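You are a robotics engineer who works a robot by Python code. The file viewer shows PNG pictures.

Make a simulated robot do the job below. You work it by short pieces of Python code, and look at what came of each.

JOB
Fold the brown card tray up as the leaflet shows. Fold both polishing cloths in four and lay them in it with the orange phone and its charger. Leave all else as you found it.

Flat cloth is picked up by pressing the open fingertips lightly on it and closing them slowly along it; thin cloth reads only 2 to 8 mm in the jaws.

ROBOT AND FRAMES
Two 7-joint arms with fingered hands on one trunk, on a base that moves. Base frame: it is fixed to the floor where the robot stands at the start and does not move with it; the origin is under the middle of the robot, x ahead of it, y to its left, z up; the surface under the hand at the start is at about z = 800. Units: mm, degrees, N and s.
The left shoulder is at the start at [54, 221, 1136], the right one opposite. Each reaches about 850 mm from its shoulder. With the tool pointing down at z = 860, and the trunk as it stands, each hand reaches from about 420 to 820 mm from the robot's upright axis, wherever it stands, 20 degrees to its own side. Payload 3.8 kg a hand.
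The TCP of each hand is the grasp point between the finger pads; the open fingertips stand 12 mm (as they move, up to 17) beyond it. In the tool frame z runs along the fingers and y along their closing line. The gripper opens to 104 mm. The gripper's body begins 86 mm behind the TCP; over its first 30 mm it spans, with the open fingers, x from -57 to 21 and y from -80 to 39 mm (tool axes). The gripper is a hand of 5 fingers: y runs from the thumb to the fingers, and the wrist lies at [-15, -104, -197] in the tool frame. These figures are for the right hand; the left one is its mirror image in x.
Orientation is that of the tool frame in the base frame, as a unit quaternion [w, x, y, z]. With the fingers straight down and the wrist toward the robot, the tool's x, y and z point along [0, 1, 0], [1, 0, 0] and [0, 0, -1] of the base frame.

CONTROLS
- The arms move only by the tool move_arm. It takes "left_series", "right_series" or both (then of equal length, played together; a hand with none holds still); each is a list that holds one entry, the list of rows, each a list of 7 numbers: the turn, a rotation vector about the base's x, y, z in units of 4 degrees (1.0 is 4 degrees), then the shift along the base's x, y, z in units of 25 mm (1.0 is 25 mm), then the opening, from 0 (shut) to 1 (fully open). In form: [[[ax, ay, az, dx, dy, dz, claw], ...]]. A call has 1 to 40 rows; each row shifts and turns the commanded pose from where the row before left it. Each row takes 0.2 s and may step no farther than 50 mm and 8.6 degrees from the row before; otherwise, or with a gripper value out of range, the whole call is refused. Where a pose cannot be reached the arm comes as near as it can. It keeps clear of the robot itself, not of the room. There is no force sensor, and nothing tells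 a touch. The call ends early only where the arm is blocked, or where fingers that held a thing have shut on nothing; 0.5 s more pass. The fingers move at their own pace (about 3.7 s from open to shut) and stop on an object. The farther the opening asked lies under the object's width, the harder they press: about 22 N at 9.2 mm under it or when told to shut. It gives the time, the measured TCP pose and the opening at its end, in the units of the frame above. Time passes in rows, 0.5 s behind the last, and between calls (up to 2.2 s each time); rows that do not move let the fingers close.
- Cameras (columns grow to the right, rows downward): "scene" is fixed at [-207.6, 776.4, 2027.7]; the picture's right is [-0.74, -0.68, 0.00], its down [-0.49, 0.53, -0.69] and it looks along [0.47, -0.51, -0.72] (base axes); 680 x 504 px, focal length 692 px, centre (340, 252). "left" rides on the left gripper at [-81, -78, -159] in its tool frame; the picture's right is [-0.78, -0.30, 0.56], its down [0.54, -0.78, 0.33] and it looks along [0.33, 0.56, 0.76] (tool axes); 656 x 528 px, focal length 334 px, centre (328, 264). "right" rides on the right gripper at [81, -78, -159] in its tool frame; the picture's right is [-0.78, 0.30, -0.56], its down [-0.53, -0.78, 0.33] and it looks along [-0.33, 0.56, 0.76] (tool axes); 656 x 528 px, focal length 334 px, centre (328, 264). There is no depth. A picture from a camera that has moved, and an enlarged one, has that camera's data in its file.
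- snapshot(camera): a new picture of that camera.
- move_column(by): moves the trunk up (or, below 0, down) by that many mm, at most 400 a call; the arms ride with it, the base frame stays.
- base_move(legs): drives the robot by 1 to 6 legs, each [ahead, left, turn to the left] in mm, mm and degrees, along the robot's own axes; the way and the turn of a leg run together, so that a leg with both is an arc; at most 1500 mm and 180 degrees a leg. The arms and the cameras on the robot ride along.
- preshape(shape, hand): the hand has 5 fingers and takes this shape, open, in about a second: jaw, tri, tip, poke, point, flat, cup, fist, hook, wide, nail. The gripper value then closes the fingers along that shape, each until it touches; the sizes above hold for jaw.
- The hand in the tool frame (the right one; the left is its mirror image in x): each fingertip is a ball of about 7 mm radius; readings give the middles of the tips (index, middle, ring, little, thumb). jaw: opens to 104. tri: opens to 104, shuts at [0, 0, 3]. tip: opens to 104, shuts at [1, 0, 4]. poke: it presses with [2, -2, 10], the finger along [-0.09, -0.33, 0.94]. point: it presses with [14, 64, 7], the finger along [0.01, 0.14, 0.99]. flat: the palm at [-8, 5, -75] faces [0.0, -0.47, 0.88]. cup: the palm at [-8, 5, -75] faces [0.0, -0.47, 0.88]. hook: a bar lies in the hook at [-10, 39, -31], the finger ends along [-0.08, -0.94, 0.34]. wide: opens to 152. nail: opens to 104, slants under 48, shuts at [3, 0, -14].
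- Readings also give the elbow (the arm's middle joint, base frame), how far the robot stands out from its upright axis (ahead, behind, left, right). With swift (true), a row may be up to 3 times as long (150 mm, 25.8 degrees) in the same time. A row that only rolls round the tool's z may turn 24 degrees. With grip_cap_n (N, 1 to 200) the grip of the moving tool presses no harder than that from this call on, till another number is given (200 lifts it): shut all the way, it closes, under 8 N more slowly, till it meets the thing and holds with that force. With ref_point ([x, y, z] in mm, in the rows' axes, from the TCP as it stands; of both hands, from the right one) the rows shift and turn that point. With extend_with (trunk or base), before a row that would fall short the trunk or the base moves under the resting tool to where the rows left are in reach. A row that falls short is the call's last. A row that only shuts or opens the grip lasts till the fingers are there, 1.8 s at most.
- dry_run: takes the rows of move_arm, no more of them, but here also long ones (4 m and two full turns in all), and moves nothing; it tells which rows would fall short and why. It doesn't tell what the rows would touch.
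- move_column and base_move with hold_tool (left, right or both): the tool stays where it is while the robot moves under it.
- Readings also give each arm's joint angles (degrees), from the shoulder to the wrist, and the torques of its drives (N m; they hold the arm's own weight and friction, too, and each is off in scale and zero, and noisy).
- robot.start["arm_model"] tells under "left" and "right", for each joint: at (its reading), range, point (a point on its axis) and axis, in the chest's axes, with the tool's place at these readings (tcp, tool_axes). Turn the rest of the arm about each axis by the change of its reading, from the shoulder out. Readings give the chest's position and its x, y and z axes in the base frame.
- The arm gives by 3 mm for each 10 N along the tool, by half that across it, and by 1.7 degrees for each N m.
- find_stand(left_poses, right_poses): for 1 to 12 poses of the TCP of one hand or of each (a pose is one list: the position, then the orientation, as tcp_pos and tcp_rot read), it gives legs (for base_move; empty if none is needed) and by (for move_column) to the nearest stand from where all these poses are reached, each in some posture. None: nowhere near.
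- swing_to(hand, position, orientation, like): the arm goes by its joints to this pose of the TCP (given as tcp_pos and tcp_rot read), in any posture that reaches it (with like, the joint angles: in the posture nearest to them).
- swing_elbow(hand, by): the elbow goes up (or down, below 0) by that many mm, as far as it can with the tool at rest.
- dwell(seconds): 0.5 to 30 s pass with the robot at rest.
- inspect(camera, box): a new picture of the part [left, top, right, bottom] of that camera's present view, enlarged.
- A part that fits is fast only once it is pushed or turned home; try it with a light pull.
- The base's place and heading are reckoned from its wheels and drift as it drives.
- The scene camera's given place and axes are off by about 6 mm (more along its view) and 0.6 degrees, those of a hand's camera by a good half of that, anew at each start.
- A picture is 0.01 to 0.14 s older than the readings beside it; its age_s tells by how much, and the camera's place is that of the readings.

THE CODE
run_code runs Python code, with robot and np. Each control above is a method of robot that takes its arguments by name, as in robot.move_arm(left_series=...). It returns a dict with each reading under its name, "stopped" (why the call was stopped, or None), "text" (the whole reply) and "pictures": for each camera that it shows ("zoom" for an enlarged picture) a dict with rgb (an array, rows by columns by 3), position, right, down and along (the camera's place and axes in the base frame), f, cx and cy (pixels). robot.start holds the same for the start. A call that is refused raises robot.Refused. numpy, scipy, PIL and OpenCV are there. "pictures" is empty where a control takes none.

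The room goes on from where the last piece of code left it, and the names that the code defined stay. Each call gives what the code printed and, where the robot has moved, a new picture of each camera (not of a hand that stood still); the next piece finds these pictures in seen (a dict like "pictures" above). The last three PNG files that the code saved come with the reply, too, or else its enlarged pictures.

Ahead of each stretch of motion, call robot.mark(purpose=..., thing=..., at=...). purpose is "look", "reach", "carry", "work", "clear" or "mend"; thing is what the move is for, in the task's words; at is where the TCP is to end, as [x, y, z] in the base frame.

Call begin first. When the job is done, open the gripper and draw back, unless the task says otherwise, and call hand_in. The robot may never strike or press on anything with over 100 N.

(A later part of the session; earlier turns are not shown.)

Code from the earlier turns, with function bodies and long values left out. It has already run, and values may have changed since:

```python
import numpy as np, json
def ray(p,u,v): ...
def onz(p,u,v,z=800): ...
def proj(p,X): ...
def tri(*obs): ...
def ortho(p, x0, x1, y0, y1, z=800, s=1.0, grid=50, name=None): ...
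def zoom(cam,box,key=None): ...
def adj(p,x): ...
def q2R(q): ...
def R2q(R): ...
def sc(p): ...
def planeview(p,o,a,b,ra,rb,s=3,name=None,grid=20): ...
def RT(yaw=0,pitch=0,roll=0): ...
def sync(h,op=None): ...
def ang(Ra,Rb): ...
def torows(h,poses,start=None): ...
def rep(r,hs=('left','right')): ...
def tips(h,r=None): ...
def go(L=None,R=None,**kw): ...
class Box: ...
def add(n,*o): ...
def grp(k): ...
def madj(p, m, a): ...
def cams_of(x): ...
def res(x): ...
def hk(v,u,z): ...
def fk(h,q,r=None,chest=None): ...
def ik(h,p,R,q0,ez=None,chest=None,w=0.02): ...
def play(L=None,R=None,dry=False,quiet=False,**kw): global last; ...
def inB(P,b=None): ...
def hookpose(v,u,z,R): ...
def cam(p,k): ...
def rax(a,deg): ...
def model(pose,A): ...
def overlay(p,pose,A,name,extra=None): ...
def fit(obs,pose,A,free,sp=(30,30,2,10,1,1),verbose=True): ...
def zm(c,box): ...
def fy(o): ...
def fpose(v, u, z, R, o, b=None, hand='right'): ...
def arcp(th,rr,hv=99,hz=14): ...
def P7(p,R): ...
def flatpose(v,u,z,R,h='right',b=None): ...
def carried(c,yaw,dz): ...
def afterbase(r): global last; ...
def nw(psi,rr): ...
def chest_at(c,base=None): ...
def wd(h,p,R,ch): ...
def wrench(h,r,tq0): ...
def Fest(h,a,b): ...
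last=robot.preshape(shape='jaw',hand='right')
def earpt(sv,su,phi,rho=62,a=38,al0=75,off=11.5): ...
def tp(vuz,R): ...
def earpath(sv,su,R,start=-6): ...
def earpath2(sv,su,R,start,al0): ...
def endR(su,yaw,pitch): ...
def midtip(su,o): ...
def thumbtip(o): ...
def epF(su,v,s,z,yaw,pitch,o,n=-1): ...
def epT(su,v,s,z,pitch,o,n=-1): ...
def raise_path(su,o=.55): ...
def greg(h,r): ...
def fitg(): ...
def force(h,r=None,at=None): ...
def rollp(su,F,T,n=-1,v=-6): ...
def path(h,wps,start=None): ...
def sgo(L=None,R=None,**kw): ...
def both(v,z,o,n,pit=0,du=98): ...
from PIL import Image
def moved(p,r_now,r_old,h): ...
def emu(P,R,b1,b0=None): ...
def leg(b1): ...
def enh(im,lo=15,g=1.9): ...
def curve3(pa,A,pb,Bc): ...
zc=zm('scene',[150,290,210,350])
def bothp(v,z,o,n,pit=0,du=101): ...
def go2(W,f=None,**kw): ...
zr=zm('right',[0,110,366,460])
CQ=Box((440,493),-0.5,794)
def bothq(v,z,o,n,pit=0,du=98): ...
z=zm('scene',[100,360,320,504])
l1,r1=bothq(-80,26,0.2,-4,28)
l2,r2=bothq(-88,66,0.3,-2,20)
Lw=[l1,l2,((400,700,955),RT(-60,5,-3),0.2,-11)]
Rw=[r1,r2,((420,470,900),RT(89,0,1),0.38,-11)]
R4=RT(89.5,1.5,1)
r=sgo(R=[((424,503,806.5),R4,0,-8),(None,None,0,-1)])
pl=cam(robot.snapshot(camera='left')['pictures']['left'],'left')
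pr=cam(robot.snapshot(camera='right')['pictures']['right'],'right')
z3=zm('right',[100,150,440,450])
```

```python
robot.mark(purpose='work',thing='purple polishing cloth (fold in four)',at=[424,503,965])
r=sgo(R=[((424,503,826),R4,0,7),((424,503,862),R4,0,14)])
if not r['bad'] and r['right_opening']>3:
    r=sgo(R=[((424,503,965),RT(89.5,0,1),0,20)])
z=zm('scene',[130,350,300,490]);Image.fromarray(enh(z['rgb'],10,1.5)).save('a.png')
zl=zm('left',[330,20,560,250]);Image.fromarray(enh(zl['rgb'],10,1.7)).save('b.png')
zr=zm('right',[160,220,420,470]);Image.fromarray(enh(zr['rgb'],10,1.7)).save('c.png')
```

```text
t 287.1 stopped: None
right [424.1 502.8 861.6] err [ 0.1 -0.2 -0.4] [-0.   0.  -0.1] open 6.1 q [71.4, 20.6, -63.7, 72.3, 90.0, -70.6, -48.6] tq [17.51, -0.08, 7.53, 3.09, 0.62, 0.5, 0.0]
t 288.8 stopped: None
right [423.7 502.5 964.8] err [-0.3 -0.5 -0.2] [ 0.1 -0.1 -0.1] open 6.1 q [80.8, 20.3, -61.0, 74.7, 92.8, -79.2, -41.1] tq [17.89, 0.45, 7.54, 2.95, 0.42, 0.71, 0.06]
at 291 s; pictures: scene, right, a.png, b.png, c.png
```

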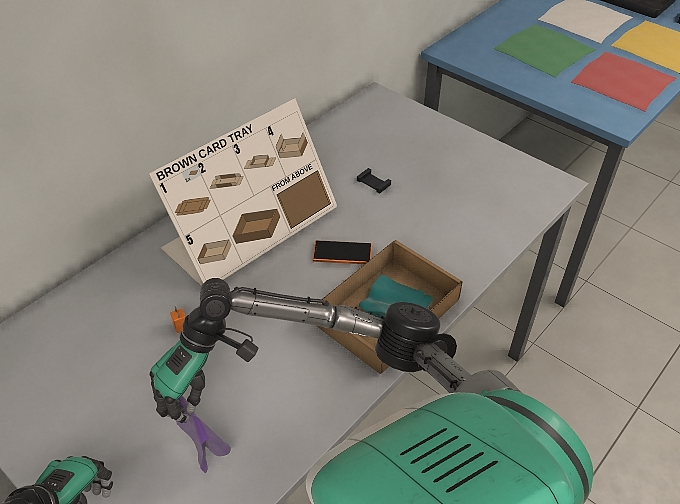

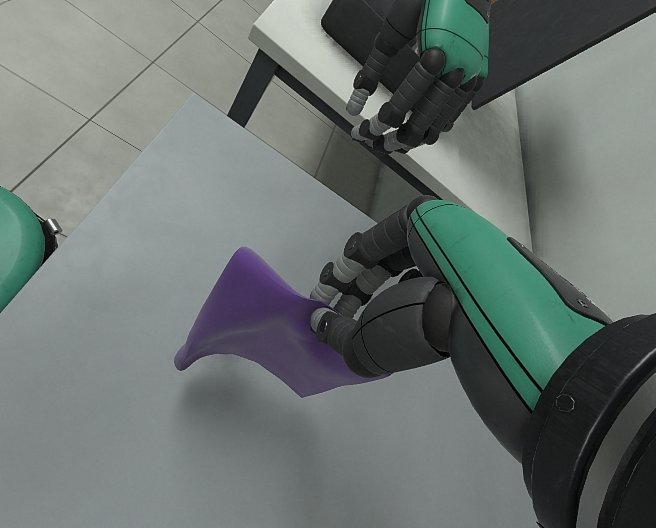

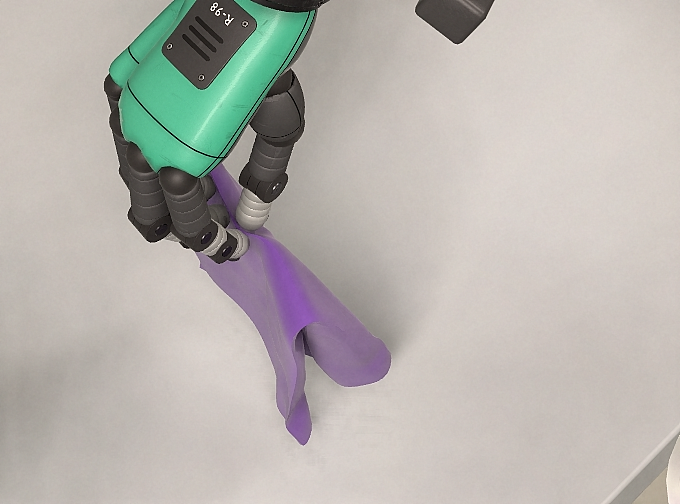

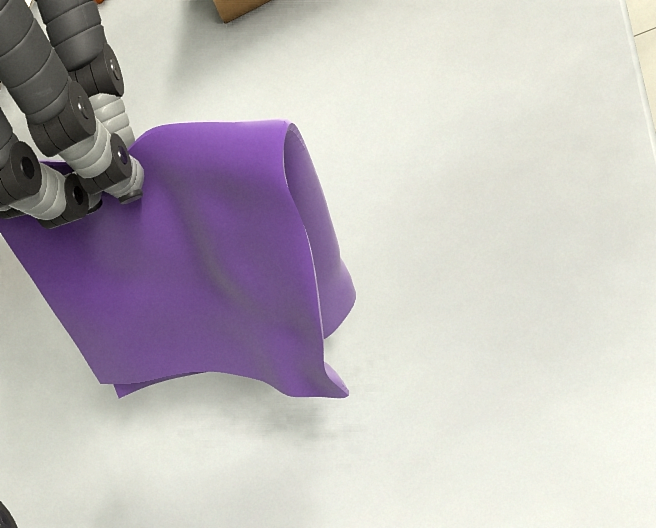

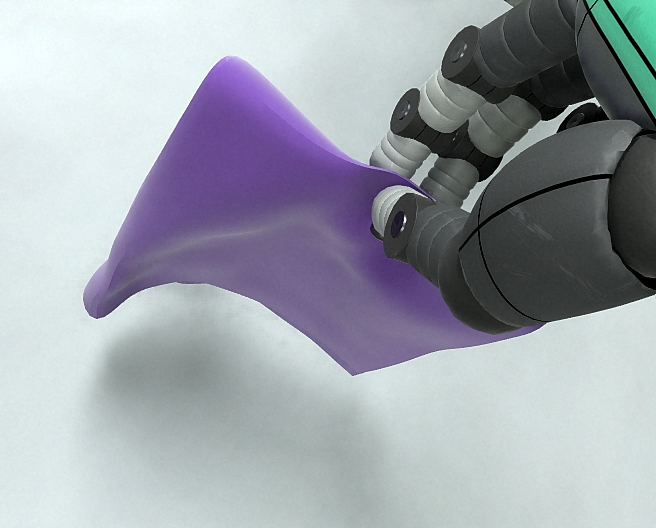

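```python
print('thumb closed',tri((z,387,372),(zl,354,298)),tri((zr,95,312),(zl,354,298)))
print('finger closed',tri((z,304,443),(zl,348,395)))
print('apex closed',tri((z,305,325),(zl,290,122)),tri((zr,230,58),(zl,290,122)))
print('finger open',tri((z,200,266),(zl,101,383)))
print('thumb open',[onz(zr,353,375,q).round() for q in (825,835,845)])
b1=(-100,-20,0)
W=[((420,92,1012),0),((420,95,950),0),((420,76,915),6),((420,48,885),14),((420,18,858),24),((420,-15,836),34)]
Rw=[(*emu(P,RT(90.5,p,1),b1),0,-3) for P,p in W]
r=go(R=Rw,dry=True)
```

```text
thumb closed (array([374.7, 468.3, 829.6]), [0.8, 0.8]) (array([377.1, 468.3, 829. ]), [3.0, 3.0])
finger closed (array([375.1, 522.9, 829.4]), [1.1, 1.1])
apex closed (array([360.5, 511.5, 954.8]), [0.9, 0.9]) (array([360.4, 516.9, 958.1]), [2.1, 2.1])
finger open (array([489.5, 501.9, 848.2]), [3.9, 3.9])
thumb open [array([493., 489., 825.]), array([488., 487., 835.]), array([483., 484., 845.])]
every row is in reach
right fingertips at the last pose, as now bent (base frame): [[395.0, 497.0, 838.0], [413.0, 495.0, 838.0], [430.0, 490.0, 838.0], [445.0, 485.0, 849.0], [400.0, 482.0, 833.0]]
at 291 s; pictures: scene
```

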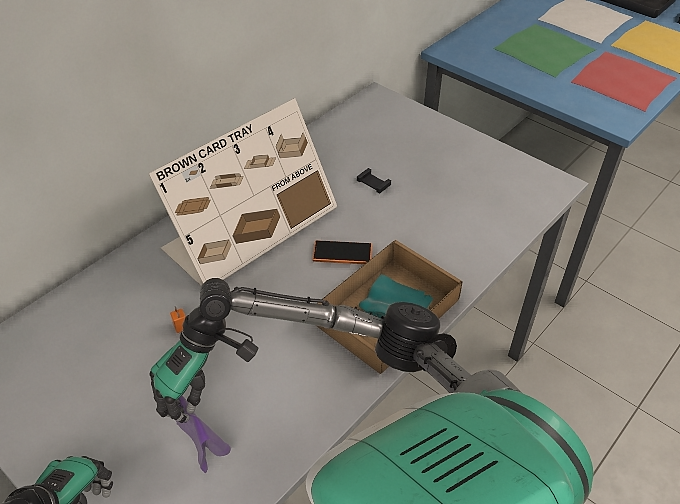

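```python
b1=(-55,20,0)
robot.mark(purpose='carry',thing='purple polishing cloth',at=[420,-150,1012])
Pr,Rr=emu((420,-150,1012),RT(88,0,1),b1);Pl,Rl=emu((415,120,930),RT(-88,10,-4),b1);print(Pr,Pl)
r=sgo(R=[(Pr,Rr,0,-7)],L=[(None,None,None,-2),(Pl,Rl,0.1,-5)])
r=robot.base_move(legs=[leg(b1)]);afterbase(r);print(r['right_opening'])
```

```text
[ 355.40161033  310.68804414 1012.        ] [352.28667246 580.71637073 930.        ]
t 293.1 stopped: None
left [352.5 580.1 929.3] err [ 0.2 -0.6 -0.7] [-0.2 -0.1  0.1] open 10.0 q [56.7, 44.9, -43.3, 99.6, 100.5, -77.4, -45.8] tq [10.02, 3.49, 7.48, 3.14, 0.42, 0.84, 0.03]
right [ 355.8  310.4 1011.6] err [ 0.4 -0.3 -0.4] [ 0.1  0.1 -0. ] open 4.2 q [74.1, 53.4, -49.1, 98.7, 106.6, -87.8, -44.5] tq [14.42, 2.34, 7.84, 1.03, 0.62, 0.53, 0.03]
None [-61.1, 21.8, -0.0] [414.2, 116.1, 930.0] [419.1, -153.5, 1011.2] [-47.2, 18.4, 1153.3]
4.2
at 297 s; pictures: scene, right, left
```

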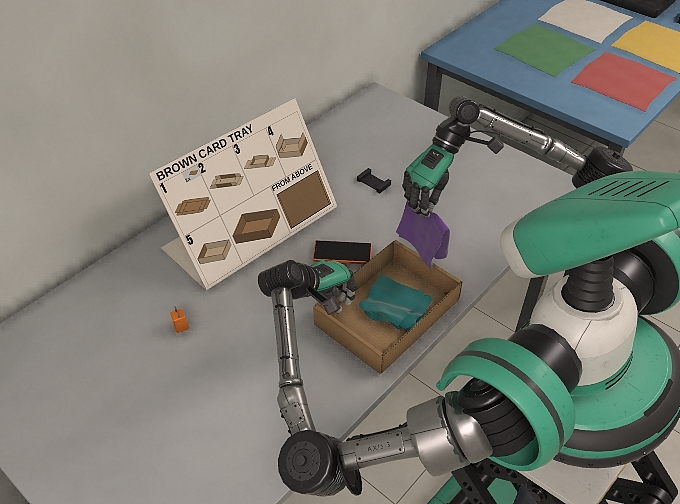

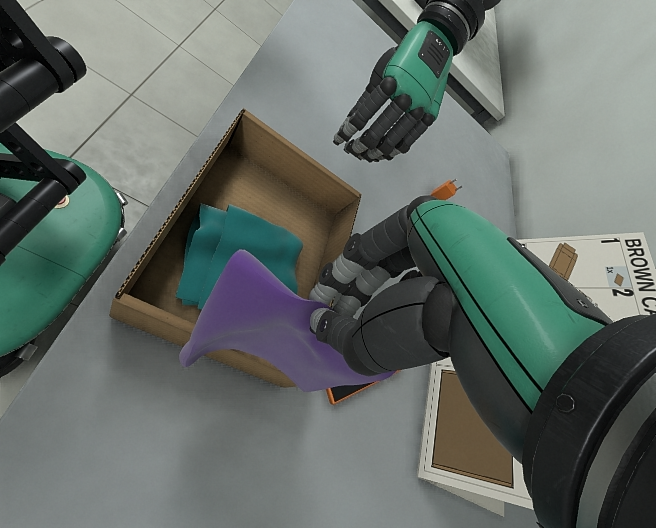

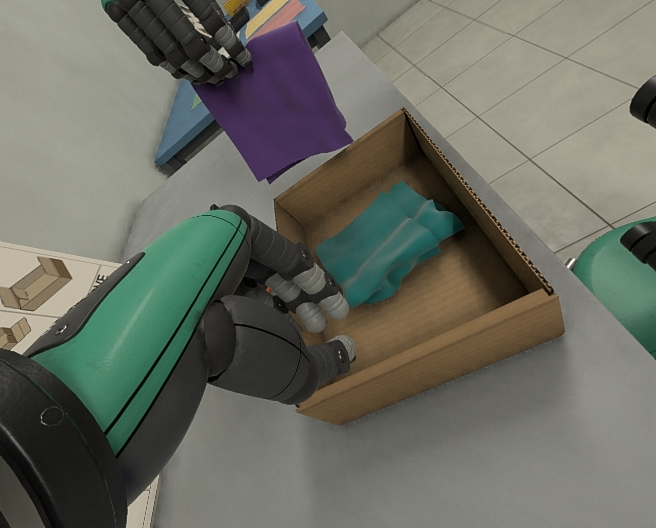

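```python
pl=cam(seen['left'],'left');pr=cam(seen['right'],'right')
print('corners L',[onz(pl,*uv,860).round() for uv in [(403,108),(275,199),(553,293),(297,408)]])
print('corners R',[onz(pr,*uv,860).round() for uv in [(117,298),(244,109),(361,195)]])
zl=zm('left',[290,150,500,340]);ortho(zl,290,500,-160,130,806,2.6,20,'a.png')
ortho(pr,290,500,-160,130,812,2.6,20,'b.png')
print(last['right_fingertips'])
```

```text
corners L [array([ 305., -157.,  860.]), array([ 496., -151.,  860.]), array([299., 119., 860.]), array([493., 123., 860.])]
corners R [array([ 306., -152.,  860.]), array([297., 123., 860.]), array([490., 125., 860.])]
[[7.4, 11.1, 3.4], [-11.1, 9.7, 3.9], [-28.6, 4.3, 0.2], [-43.0, 5.7, -12.0], [1.7, -3.0, 1.5]]
at 299 s; pictures: a.png, b.png
```

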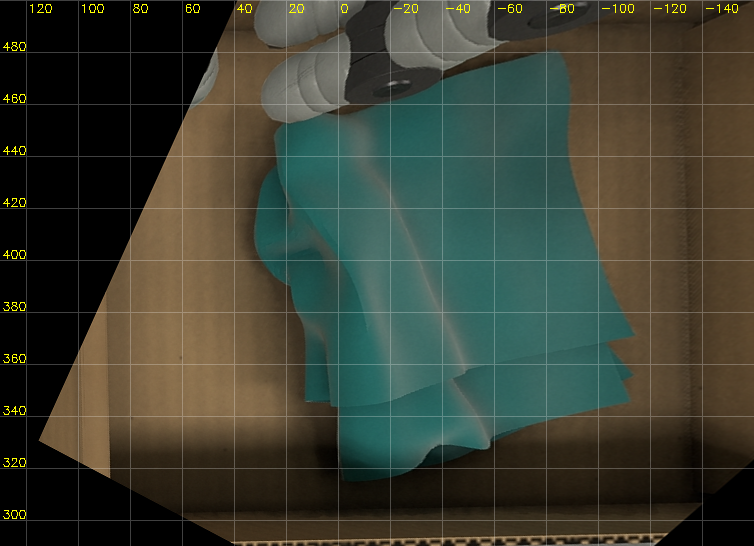

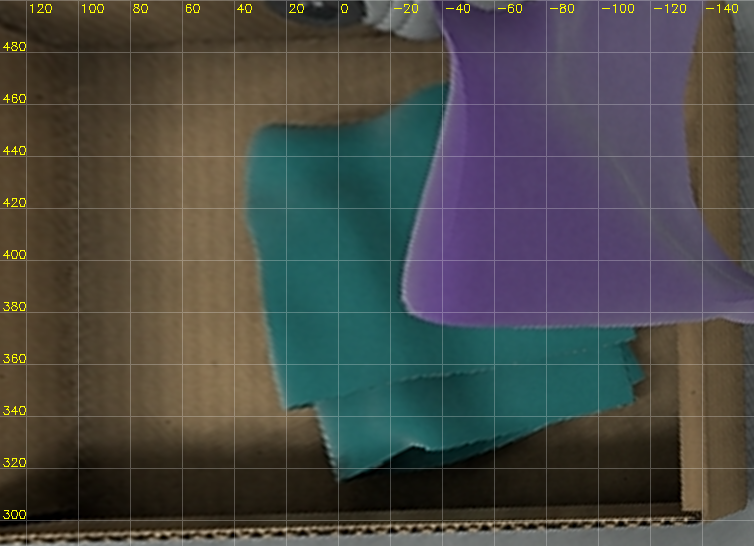

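```python
robot.mark(purpose='work',thing='teal polishing cloth (slide it to the right wall)',at=[406,18,817])
R5=RT(-88,-8,-3)
r=sgo(L=[((408,64,880),R5,0.1,-3),((406,56,817),R5,0.1,-3),((406,20,817),R5,0.1,-5)])
print(tips('left'),force('left'))
zl=zm('left',[230,100,560,430]);Image.fromarray(enh(zl['rgb'])).save('c.png')
z=zm('scene',[300,225,480,385]);Image.fromarray(z['rgb']).save('a.png')
```

```text
t 302.0 stopped: None
left [405.7  20.2 816.7] err [-0.3  0.2 -0.3] [-0.   0.2 -0.1] open 10.4 q [60.4, 26.3, -61.7, 91.3, 75.5, -76.1, -34.2] tq [9.97, -1.32, 6.58, 4.05, 0.21, 0.66, 0.03]
[[400.    8.5 811.3]
 [416.6   9.  810.7]
 [434.5   8.4 812.9]
 [448.7   5.6 823.7]
 [405.5  33.7 814.7]] [-0.  -1.5 -1. ]
at 302 s; pictures: scene, left, c.png, a.png
```

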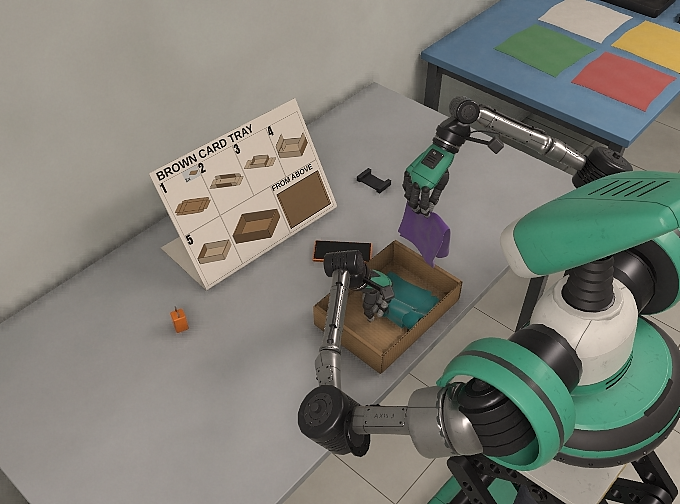

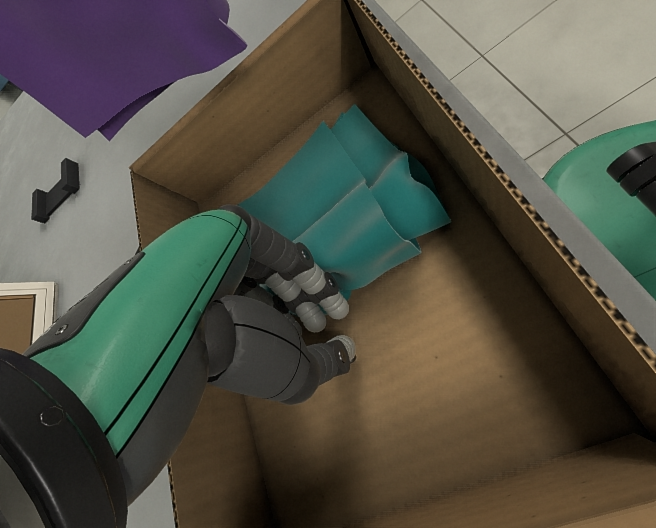

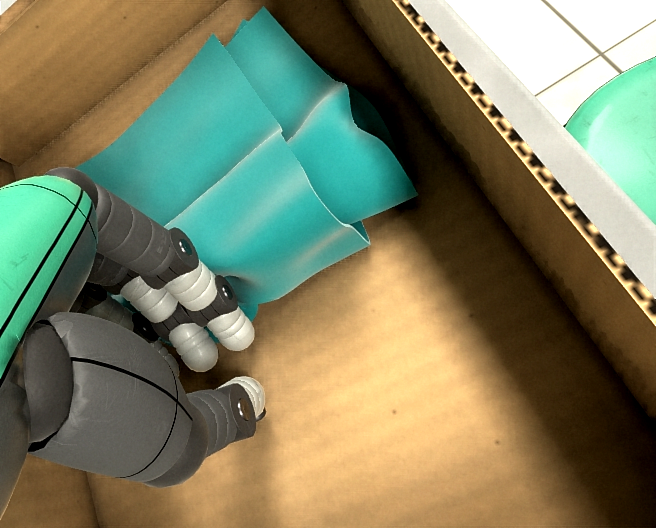

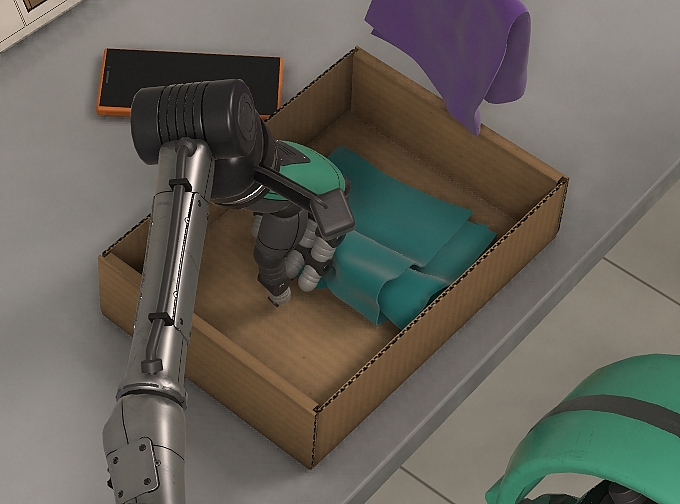

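```python
B1=onz(zc,315,363,794);B2=onz(zc,413,327,794);print(B1,B2,np.linalg.norm(B1-B2))
for h in (40,45,50,55): print(h,[onz(zc,*uv,794+h).round(1)[:2].tolist() for uv in [(291,257),(388,222),(356,156),(258,193)]])
print([onz(zc,*uv,794+48).round(1)[:2].tolist() for uv in [(308,183),(331,235)]],[onz(zc,*uv,794+67).round(1)[:2].tolist() for uv in [(300,138),(323,189)]])
```

```text
[696.5887817 349.3187018 794.       ] [687.28023608 324.14059576 794.        ] 26.843733816720306
40 [[699.4, 346.5], [690.4, 322.0], [714.2, 314.1], [722.8, 339.4]]
45 [[695.6, 348.3], [686.6, 323.9], [710.3, 316.0], [718.9, 341.2]]
50 [[691.8, 350.1], [682.9, 325.8], [706.4, 318.0], [715.0, 343.1]]
55 [[688.1, 351.9], [679.1, 327.7], [702.6, 319.9], [711.1, 344.9]]
[[709.8, 331.4], [691.7, 337.8]] [[708.6, 330.8], [690.8, 337.1]]
at 302 s; pictures: none, as the robot has not moved
```

```python
robot.mark(purpose='carry',thing='purple polishing cloth (lay it in the tray)',at=[416,-16,846])
RC=RT(-19.5,12,0)
Lw=[((406,30,835),None,0.1,-1),((410,50,905),RT(-85,0,-3),0.1,-2),((470,230,950),RT(-55,6,-2),0.3,-5),((640,385,930),RC,0.5,-6)]
Rw=[(None,None,None,-5),((416,172,1012),RT(90.5,0,1),0,-9),((416,165,972),None,0,-2)]
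r=sgo(L=Lw,R=Rw)
print(r['right_opening'],r['right_fingertips'])
z=zm('scene',[260,225,440,385]);Image.fromarray(z['rgb']).save('a.png')
```

```text
t 306.0 stopped: None
left [639.5 385.9 929.4] err [-0.5  0.9 -0.6] [-0.2 -0.1  0.1] open 50.5 q [64.9, 46.4, -38.1, 63.2, 73.0, -54.6, -19.8] tq [11.26, 6.09, 6.06, 4.15, 0.09, 1.22, 0.0]
right [416.1 166.3 972.3] err [0.1 1.3 0.3] [ 0.   0.1 -0.3] open 4.2 q [82.4, 7.7, -66.3, 79.3, 86.1, -73.9, -24.4] tq [16.96, -0.89, 7.77, 2.49, 0.33, 0.73, 0.06]
4.2 [[7.4, 11.1, 3.4], [-11.1, 9.7, 3.9], [-28.6, 4.3, 0.2], [-43.0, 5.7, -12.0], [1.7, -3.0, 1.5]]
at 307 s; pictures: scene, right, left, a.png
```

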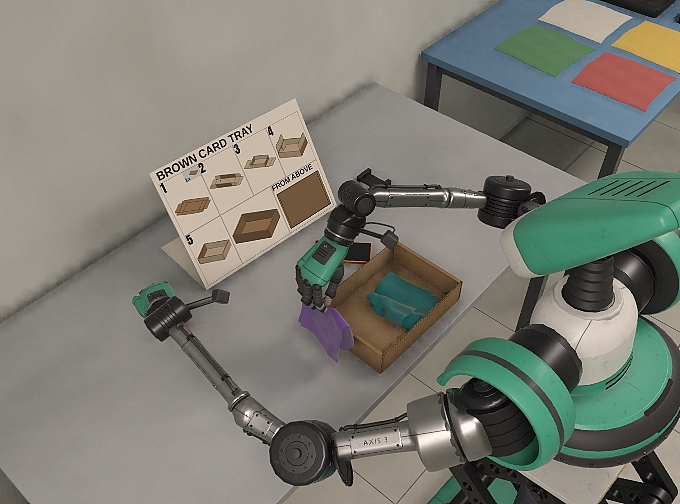

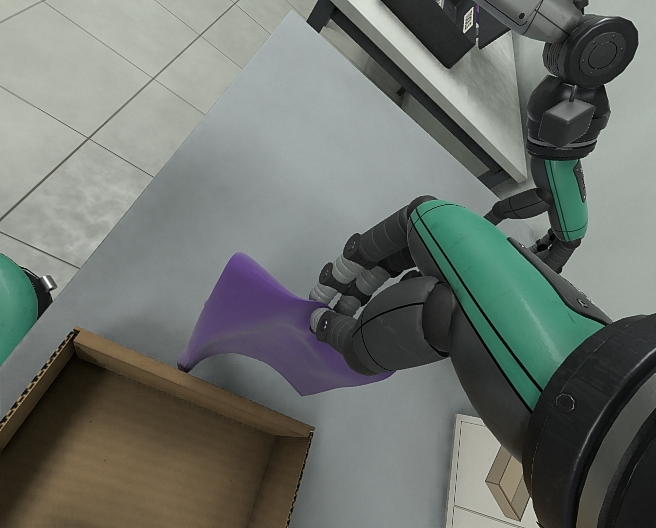

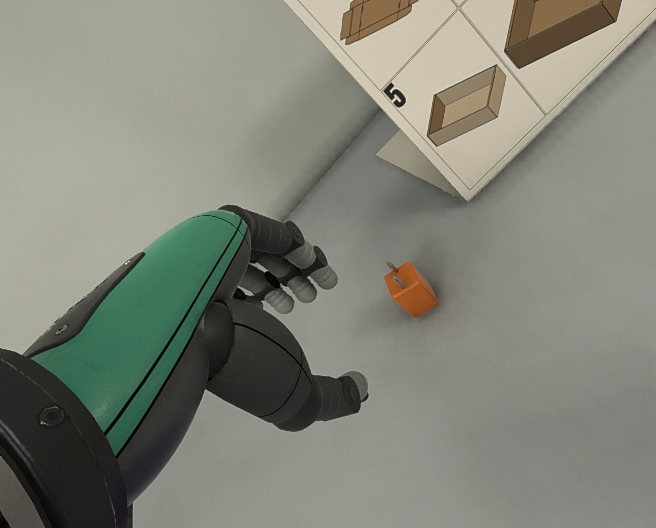

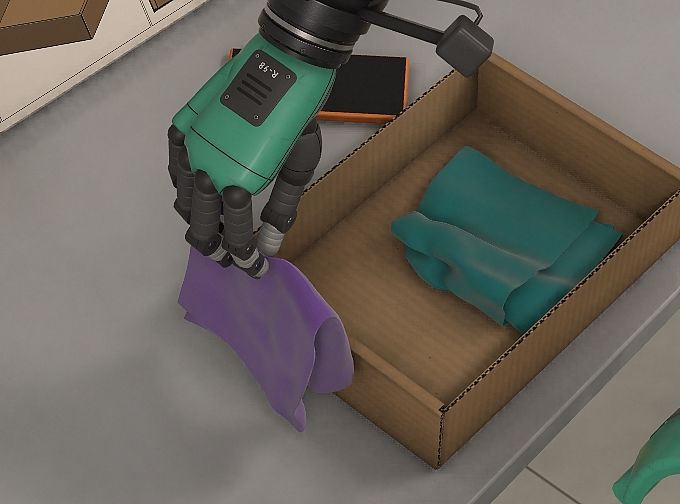

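```python
W=[((414,110,968),5,-3),((413,62,936),14,-3),((413,24,892),24,-3),((413,-2,860),31,-2),((413,-16,847),35,-2)]
r=sgo(R=[(P,RT(90.5,p,1),0,n) for P,p,n in W])
print(r['right_opening'],tips('right'),force('right'))
z=zm('scene',[300,225,480,385]);Image.fromarray(enh(z['rgb'],10,1.5)).save('a.png')
zr=zm('right',[60,100,440,480]);Image.fromarray(enh(zr['rgb'],10,1.7)).save('c.png')
```

```text
t 311.5 stopped: None
right [413.2 -14.1 847.4] err [0.2 1.9 0.4] [0.2 0.  0.1] open 3.9 q [41.5, 39.2, -44.1, 89.6, 118.2, -60.6, -76.7] tq [12.62, 3.08, 6.71, 4.88, 0.92, 0.33, 0.05]
3.9 [[406.3  -2.  850.9]
 [424.2  -3.8 849.6]
 [441.8 -10.2 849.2]
 [456.4 -15.9 859.7]
 [411.5 -15.7 844.5]] [ 0.1  0.5 -0.6]
at 313 s; pictures: scene, right, a.png, c.png
```

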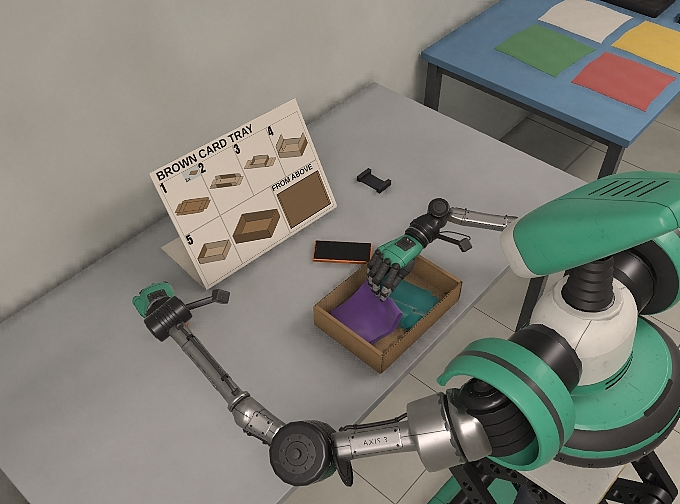

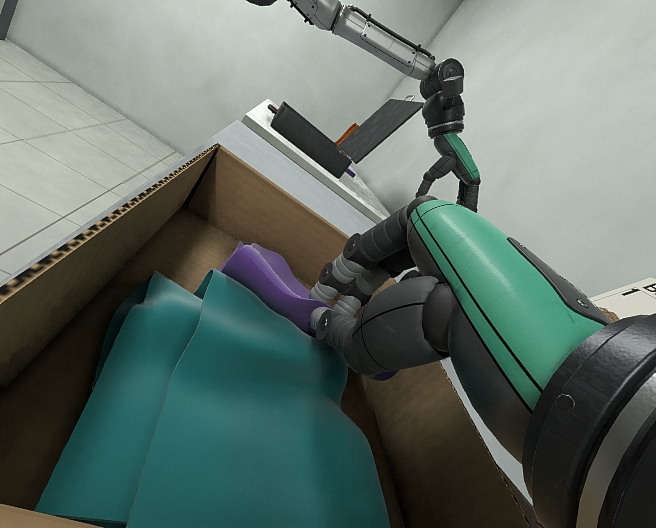

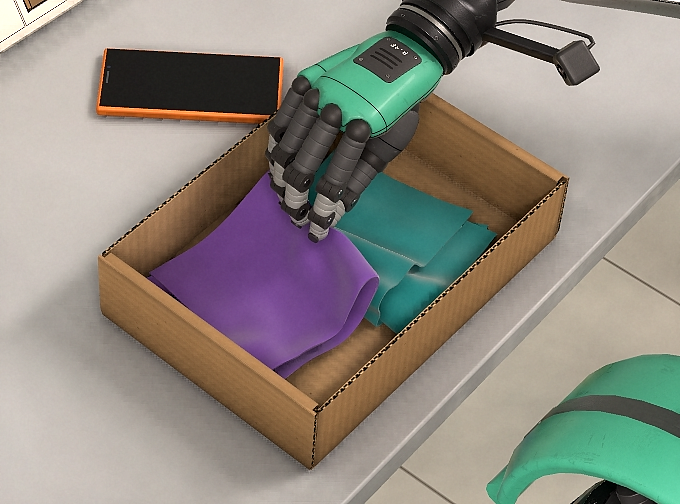

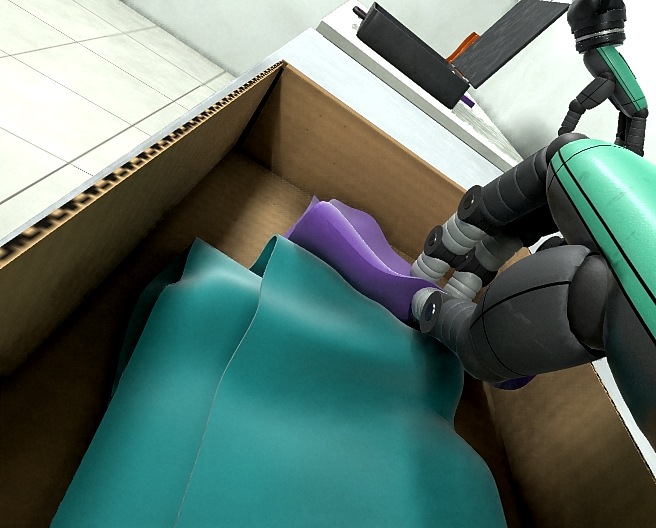

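```python
z2=zm('scene',[325,280,415,350]);Image.fromarray(enh(z2['rgb'],10,1.9)).save('a.png')
print([onz(z,150,277,q).round() for q in(805,812,820,830)],[onz(z,283,377,q).round() for q in(805,812,820,830)])
zr=zm('right',[190,210,330,340]);Image.fromarray(enh(zr['rgb'],10,2)).save('c.png')
```

```text
[array([485.,  82., 805.]), array([481.,  86., 812.]), array([476.,  90., 820.]), array([470.,  96., 830.])] [array([357.,  82., 805.]), array([354.,  86., 812.]), array([350.,  90., 820.]), array([346.,  96., 830.])]
at 313 s; pictures: a.png, c.png
```

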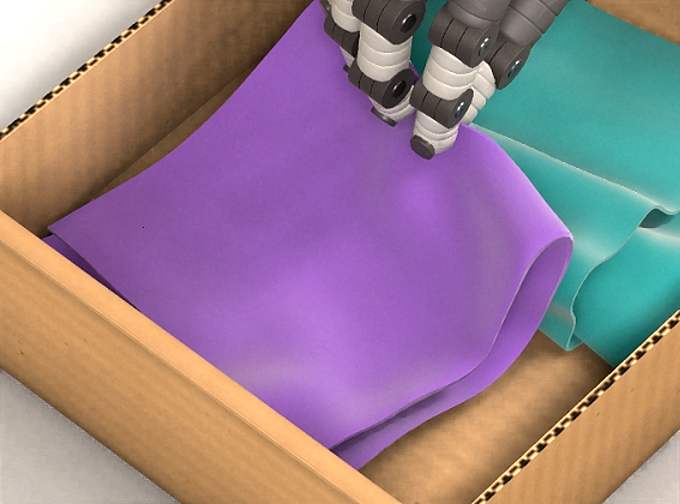

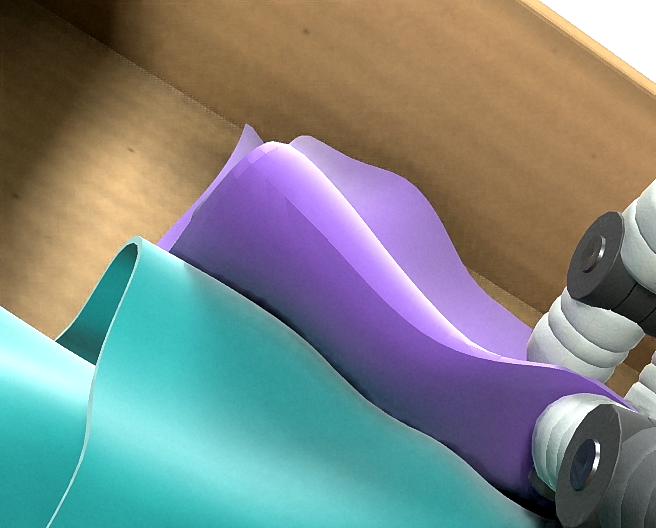

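```python
robot.mark(purpose='clear',thing='purple polishing cloth',at=[420,-30,920])
RP=RT(-50.8,0,0)
Rw=[((413,-13,845),None,0.22,-4),((413,-26,875),RT(90,28,1),0.3,-2),((430,-36,925),RT(72,15,1),0.45,-3),((575,-85,905),RP,0.85,-16)]
go(R=Rw,dry=True)
```

```text
every row is in reach
right fingertips at the last pose, as now bent (base frame): [[589.0, -89.0, 902.0], [573.0, -98.0, 902.0], [557.0, -105.0, 906.0], [547.0, -116.0, 918.0], [576.0, -80.0, 905.0]]
at 313 s; pictures: scene
```

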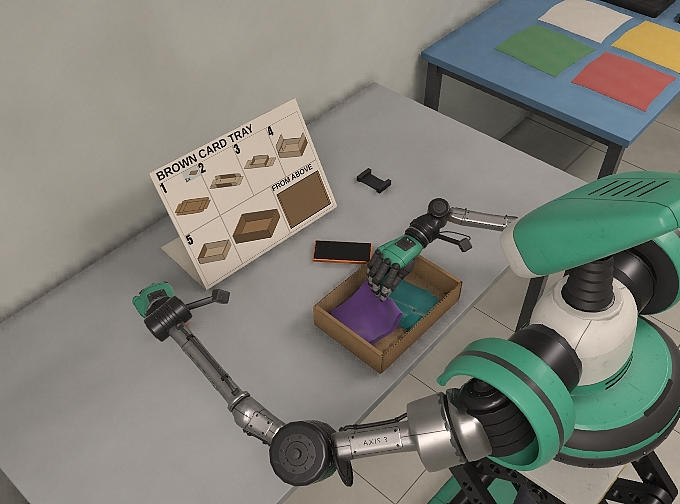

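```python
r=sgo(R=Rw[:3])
z=zm('scene',[325,255,455,355]);Image.fromarray(enh(z['rgb'],10,1.7)).save('a.png')
zr=zm('right',[0,130,360,500]);Image.fromarray(enh(zr['rgb'],10,1.7)).save('c.png')
```

```text
t 315.7 stopped: None
right [430.3 -33.9 925.5] err [0.3 2.1 0.5] [-0.2  0.1  0. ] open 45.2 q [58.6, 49.0, -52.6, 108.1, 91.2, -55.6, -28.2] tq [13.04, 3.29, 7.98, 2.8, 0.46, 0.95, 0.01]
at 316 s; pictures: scene, right, a.png, c.png
```

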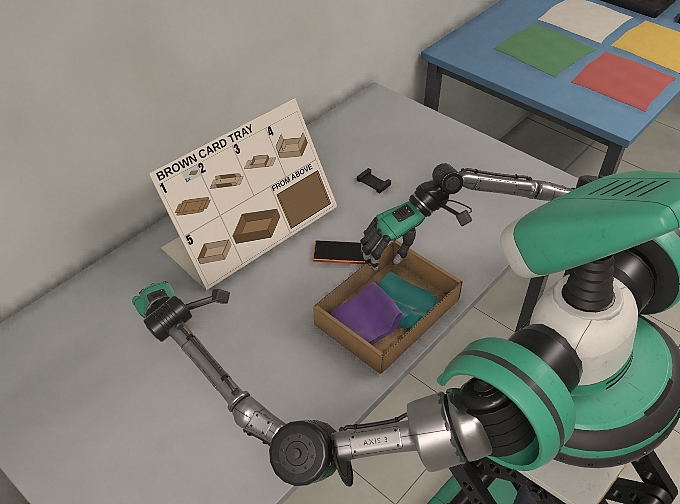

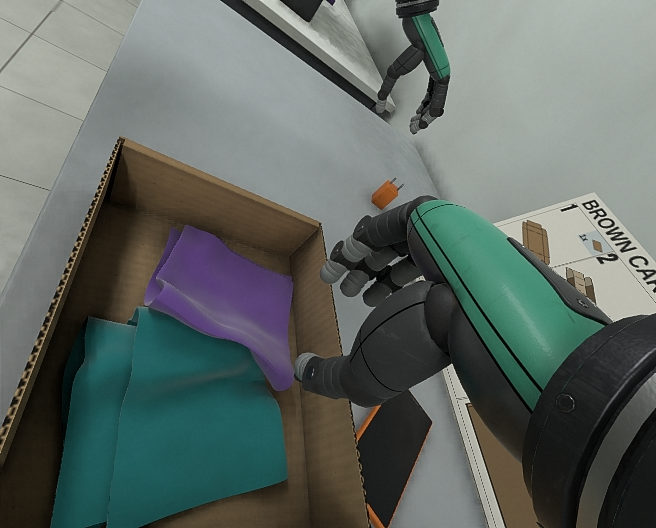

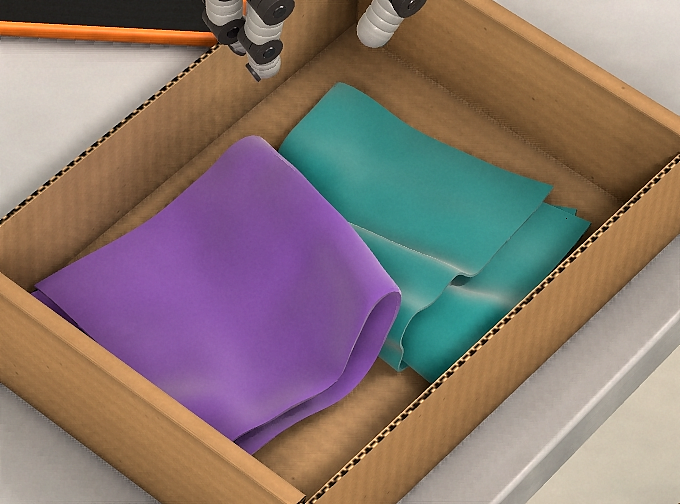

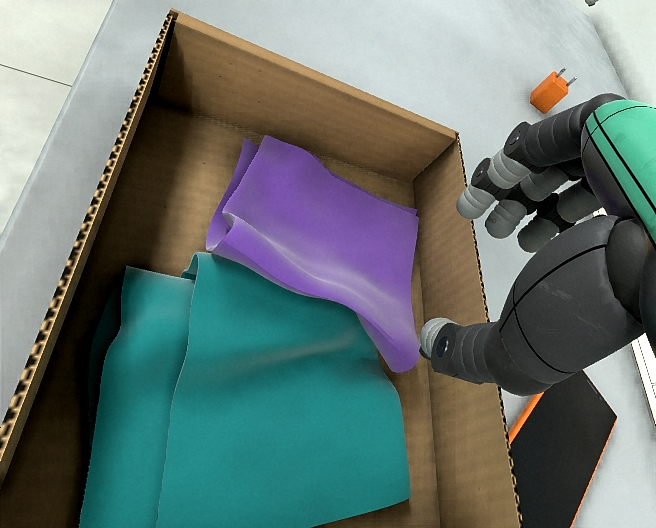

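```python
for nm,a,b in [('p closed apex',(400,293),(226,213)),('p open apex',(256,136),(403,371)),('p open corner',(35,286),(417,209)),('t far corner',(340,83),(410,499)),('t outer fold',(404,340),(195,253)),('t outer fold bottom',(402,372),(183,275))]:
    print(nm,tri((z,*a),(zr,*b)))
im=ortho(zr,290,500,-160,130,818,2.6,20);Image.fromarray(enh(im,10,1.5)).save('b.png')
im=ortho(z,290,500,-160,130,818,2.6,20);Image.fromarray(enh(im,10,1.5)).save('a.png')
```

```text
p closed apex (array([344.2,   6.3, 859.5]), [3.6, 3.6])
p open apex (array([461.5, -41.4, 824.6]), [1.8, 1.8])
p open corner (array([482.6,  84. , 812.8]), [0.2, 0.2])
t far corner (array([ 464.7, -101.3,  815.1]), [2.2, 2.2])
t outer fold (array([341.2,   2.7, 825.3]), [2.7, 2.7])
t outer fold bottom (array([341.2,   1.9, 801.8]), [2.8, 2.8])
at 316 s; pictures: b.png, a.png
```

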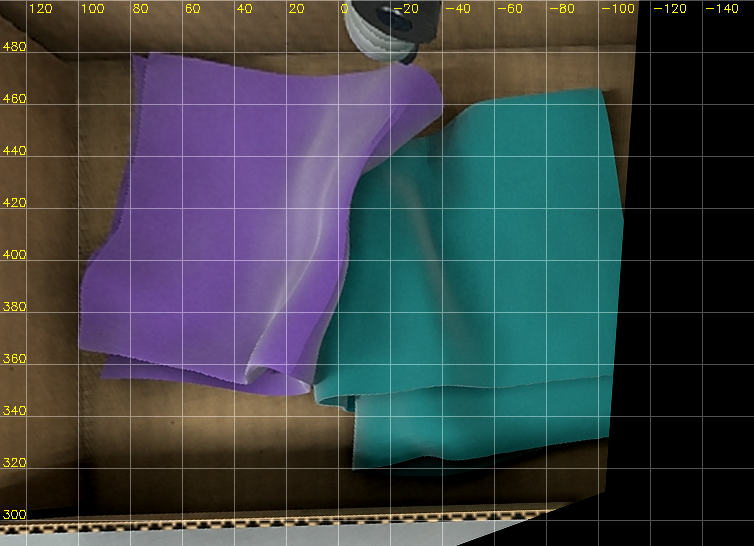

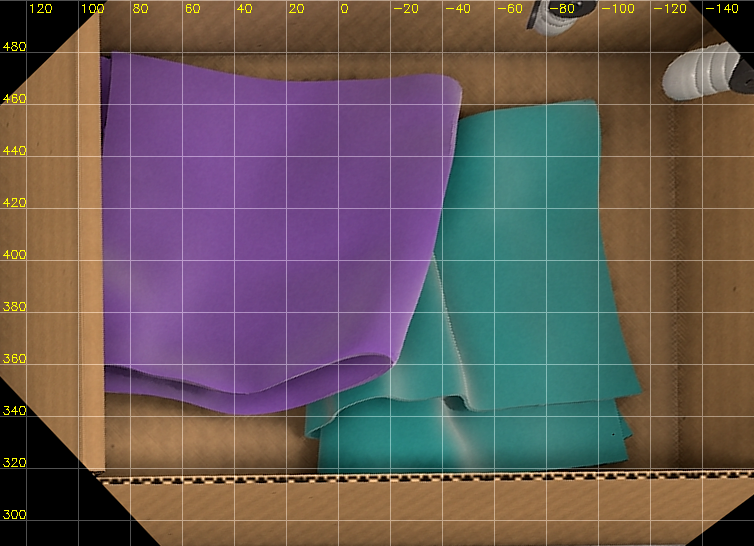

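```python
zl=zm('left',[370,250,455,330]);Image.fromarray(zl['rgb']).save('a.png')
zr=zm('right',[360,165,420,220]);Image.fromarray(zr['rgb']).save('b.png')
```

```text
at 316 s; pictures: a.png, b.png
```

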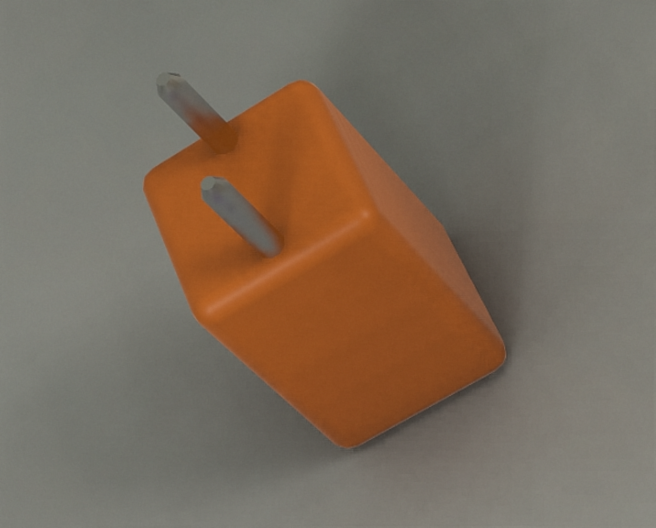

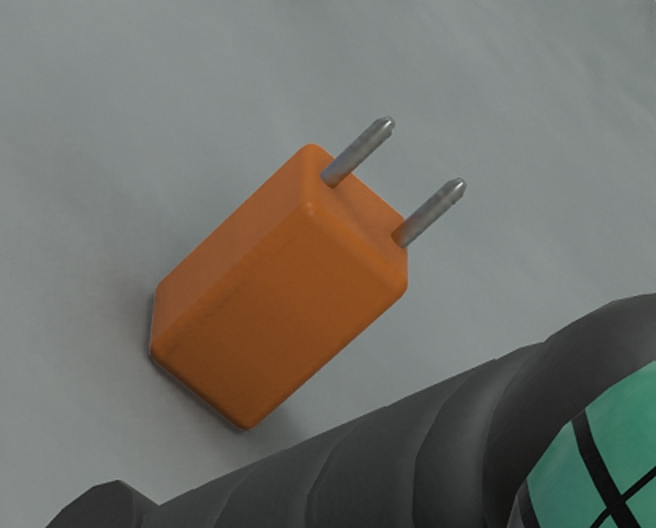

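```python
print('near tip',tri((zl,211,185),(zr,388,122)),tri((zl,211,185),(zc,323,189)))
print('far tip',tri((zl,168,80),(zr,459,185)),tri((zl,168,80),(zc,300,138)))
print('near base',tri((zl,270,245),(zr,330,178)),'far base',tri((zl,224,140),(zr,402,238)))
print('bottom',onz(zl,345,451,795),onz(zl,510,360,795))
print([onz(zl,*uv,840).round(1)[:2].tolist() for uv in [(203,316),(368,213),(305,80),(143,180)]])
```

```text
near tip (array([689. , 340.4, 858.3]), [3.0, 3.0]) (array([685.4, 339.6, 867.3]), [0.4, 0.4])
far tip (array([706.5, 334. , 858.2]), [3.0, 3.0]) (array([703.7, 333.2, 866.2]), [0.7, 0.7])
near base (array([689.1, 340.6, 842.6]), [2.6, 2.6]) far base (array([706.6, 334.3, 842.9]), [2.6, 2.6])
bottom [695.18419022 353.23590155 795.        ] [686.4740255  328.17467882 795.        ]
[[694.2, 352.3], [686.7, 328.4], [709.5, 320.1], [718.1, 344.6]]
at 316 s; pictures: none, as the robot has not moved
```

```python
robot.mark(purpose='reach',thing='charger (left hand) and orange phone (right hand)',at=[700,335,827])
RC=RT(-19,9,0)
Lw=[(None,None,None,-4),((690,338,895),RC,0.5,-5),((699,335,850),RC,0.5,-3),((700,334.6,827),RC,0.5,-3)]
r=sgo(L=Lw,R=[((575,-85,905),RP,0.85,-15)])
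print(tips('left'),force('left'))
zl=zm('left',[250,220,430,420]);Image.fromarray(zl['rgb']).save('a.png')
pr=cam(robot.snapshot(camera='right')['pictures']['right'],'right')
```

```text
t 319.4 stopped: None
left [699.3 336.1 826.2] err [-0.7  1.5 -0.8] [-0.1  0.   0.1] open 50.5 q [76.5, 20.5, -38.9, 18.5, 72.1, -44.1, -41.1] tq [13.73, 1.18, 2.88, 5.19, 0.31, 1.03, 0.03]
right [575.7 -83.2 905.9] err [0.7 1.8 0.9] [ 0.  -0.1 -0. ] open 88.9 q [72.9, 11.2, -57.8, 70.3, 18.4, -106.5, 88.1] tq [17.61, -0.09, 5.37, 3.99, -0.76, 0.15, -0.02]
[[729.  320.2 827.3]
 [733.9 335.6 828.1]
 [739.5 352.3 830.9]
 [744.4 364.5 845.3]
 [668.9 345.9 817. ]] [ 3.5 -1.  -3.6]
at 319 s; pictures: scene, right, left, a.png
```

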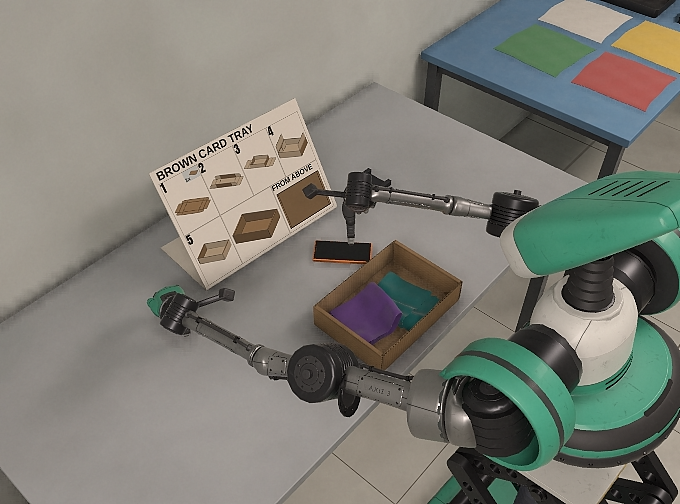

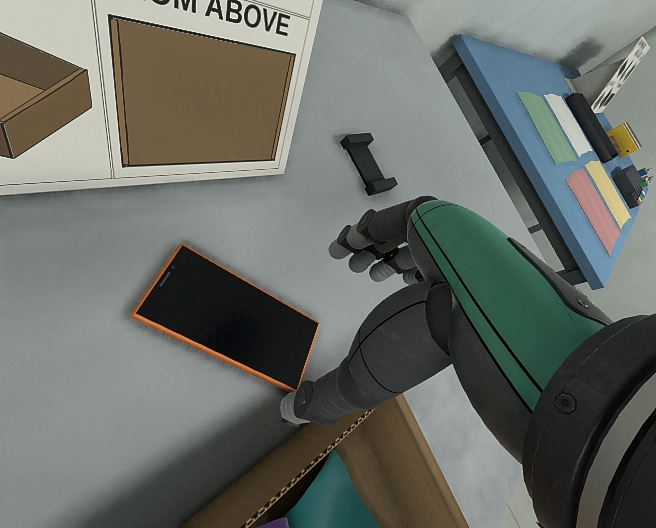

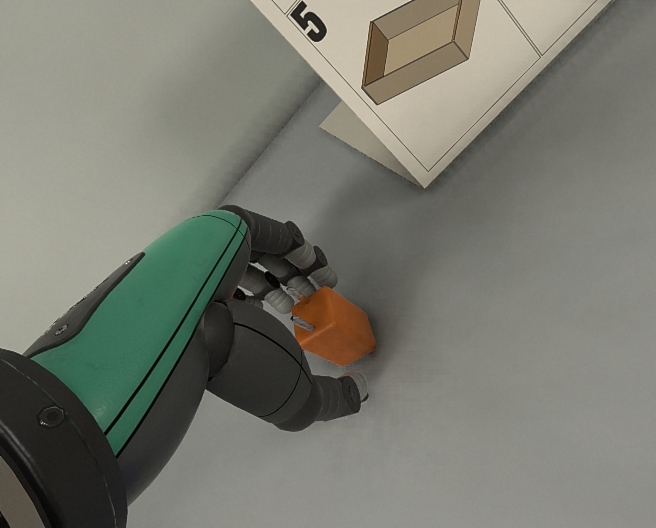

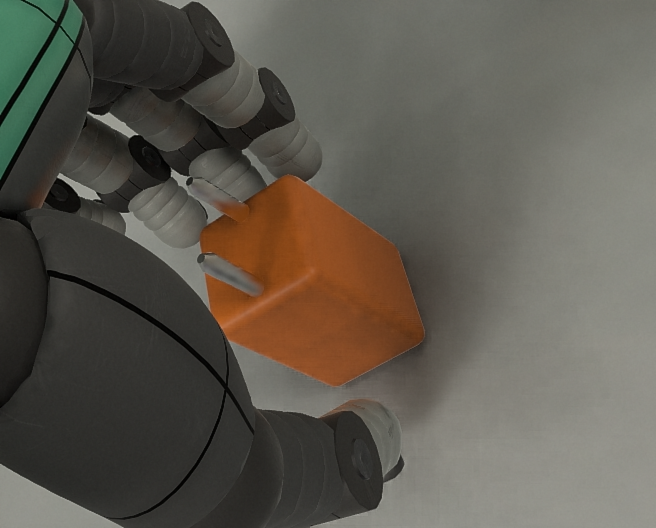

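```python
c=np.mean([onz(zl,*uv,840) for uv in [(316,272),(292,173),(198,238),(222,340)]],0);print(c)
r=sgo(L=[(None,None,0.05,-9),(None,None,0.05,-1)],grip_cap_n=14)
print(r['left_fingertips'])
if 20<r['left_opening']<34:
    robot.mark(purpose='carry',thing='charger',at=[324,50,828])
    r=sgo(L=[((694,336,850),None,0.05,-2),((660,330,915),None,0.05,-2)])
zl=zm('left',[250,220,430,420]);Image.fromarray(zl['rgb']).save('a.png')
zr=zm('right',[110,220,350,420]);Image.fromarray(zr['rgb']).save('b.png')
```

```text
[703.00679008 337.28978324 840.        ]
t 322.5 stopped: None
left [699.6 335.8 826.6] err [-0.4  1.2 -0.4] [-0.1  0.   0.1] open 27.4 q [76.6, 20.4, -38.9, 18.4, 72.1, -44.1, -41.1] tq [13.84, 1.71, 2.19, 5.48, 0.28, 1.06, 0.02]
[[-6.1, 21.0, 4.0], [11.1, 22.2, 4.5], [28.4, 17.1, -0.1], [43.0, 20.3, -11.9], [-0.1, -16.8, 1.5]]
t 323.9 stopped: None
left [659.7 330.3 914.3] err [-0.3  0.3 -0.7] [-0.  0. -0.] open 27.4 q [69.8, 39.7, -44.9, 59.7, 67.4, -54.7, -12.8] tq [12.31, 4.73, 6.42, 4.05, 0.14, 1.24, -0.03]
at 324 s; pictures: scene, left, a.png, b.png
```

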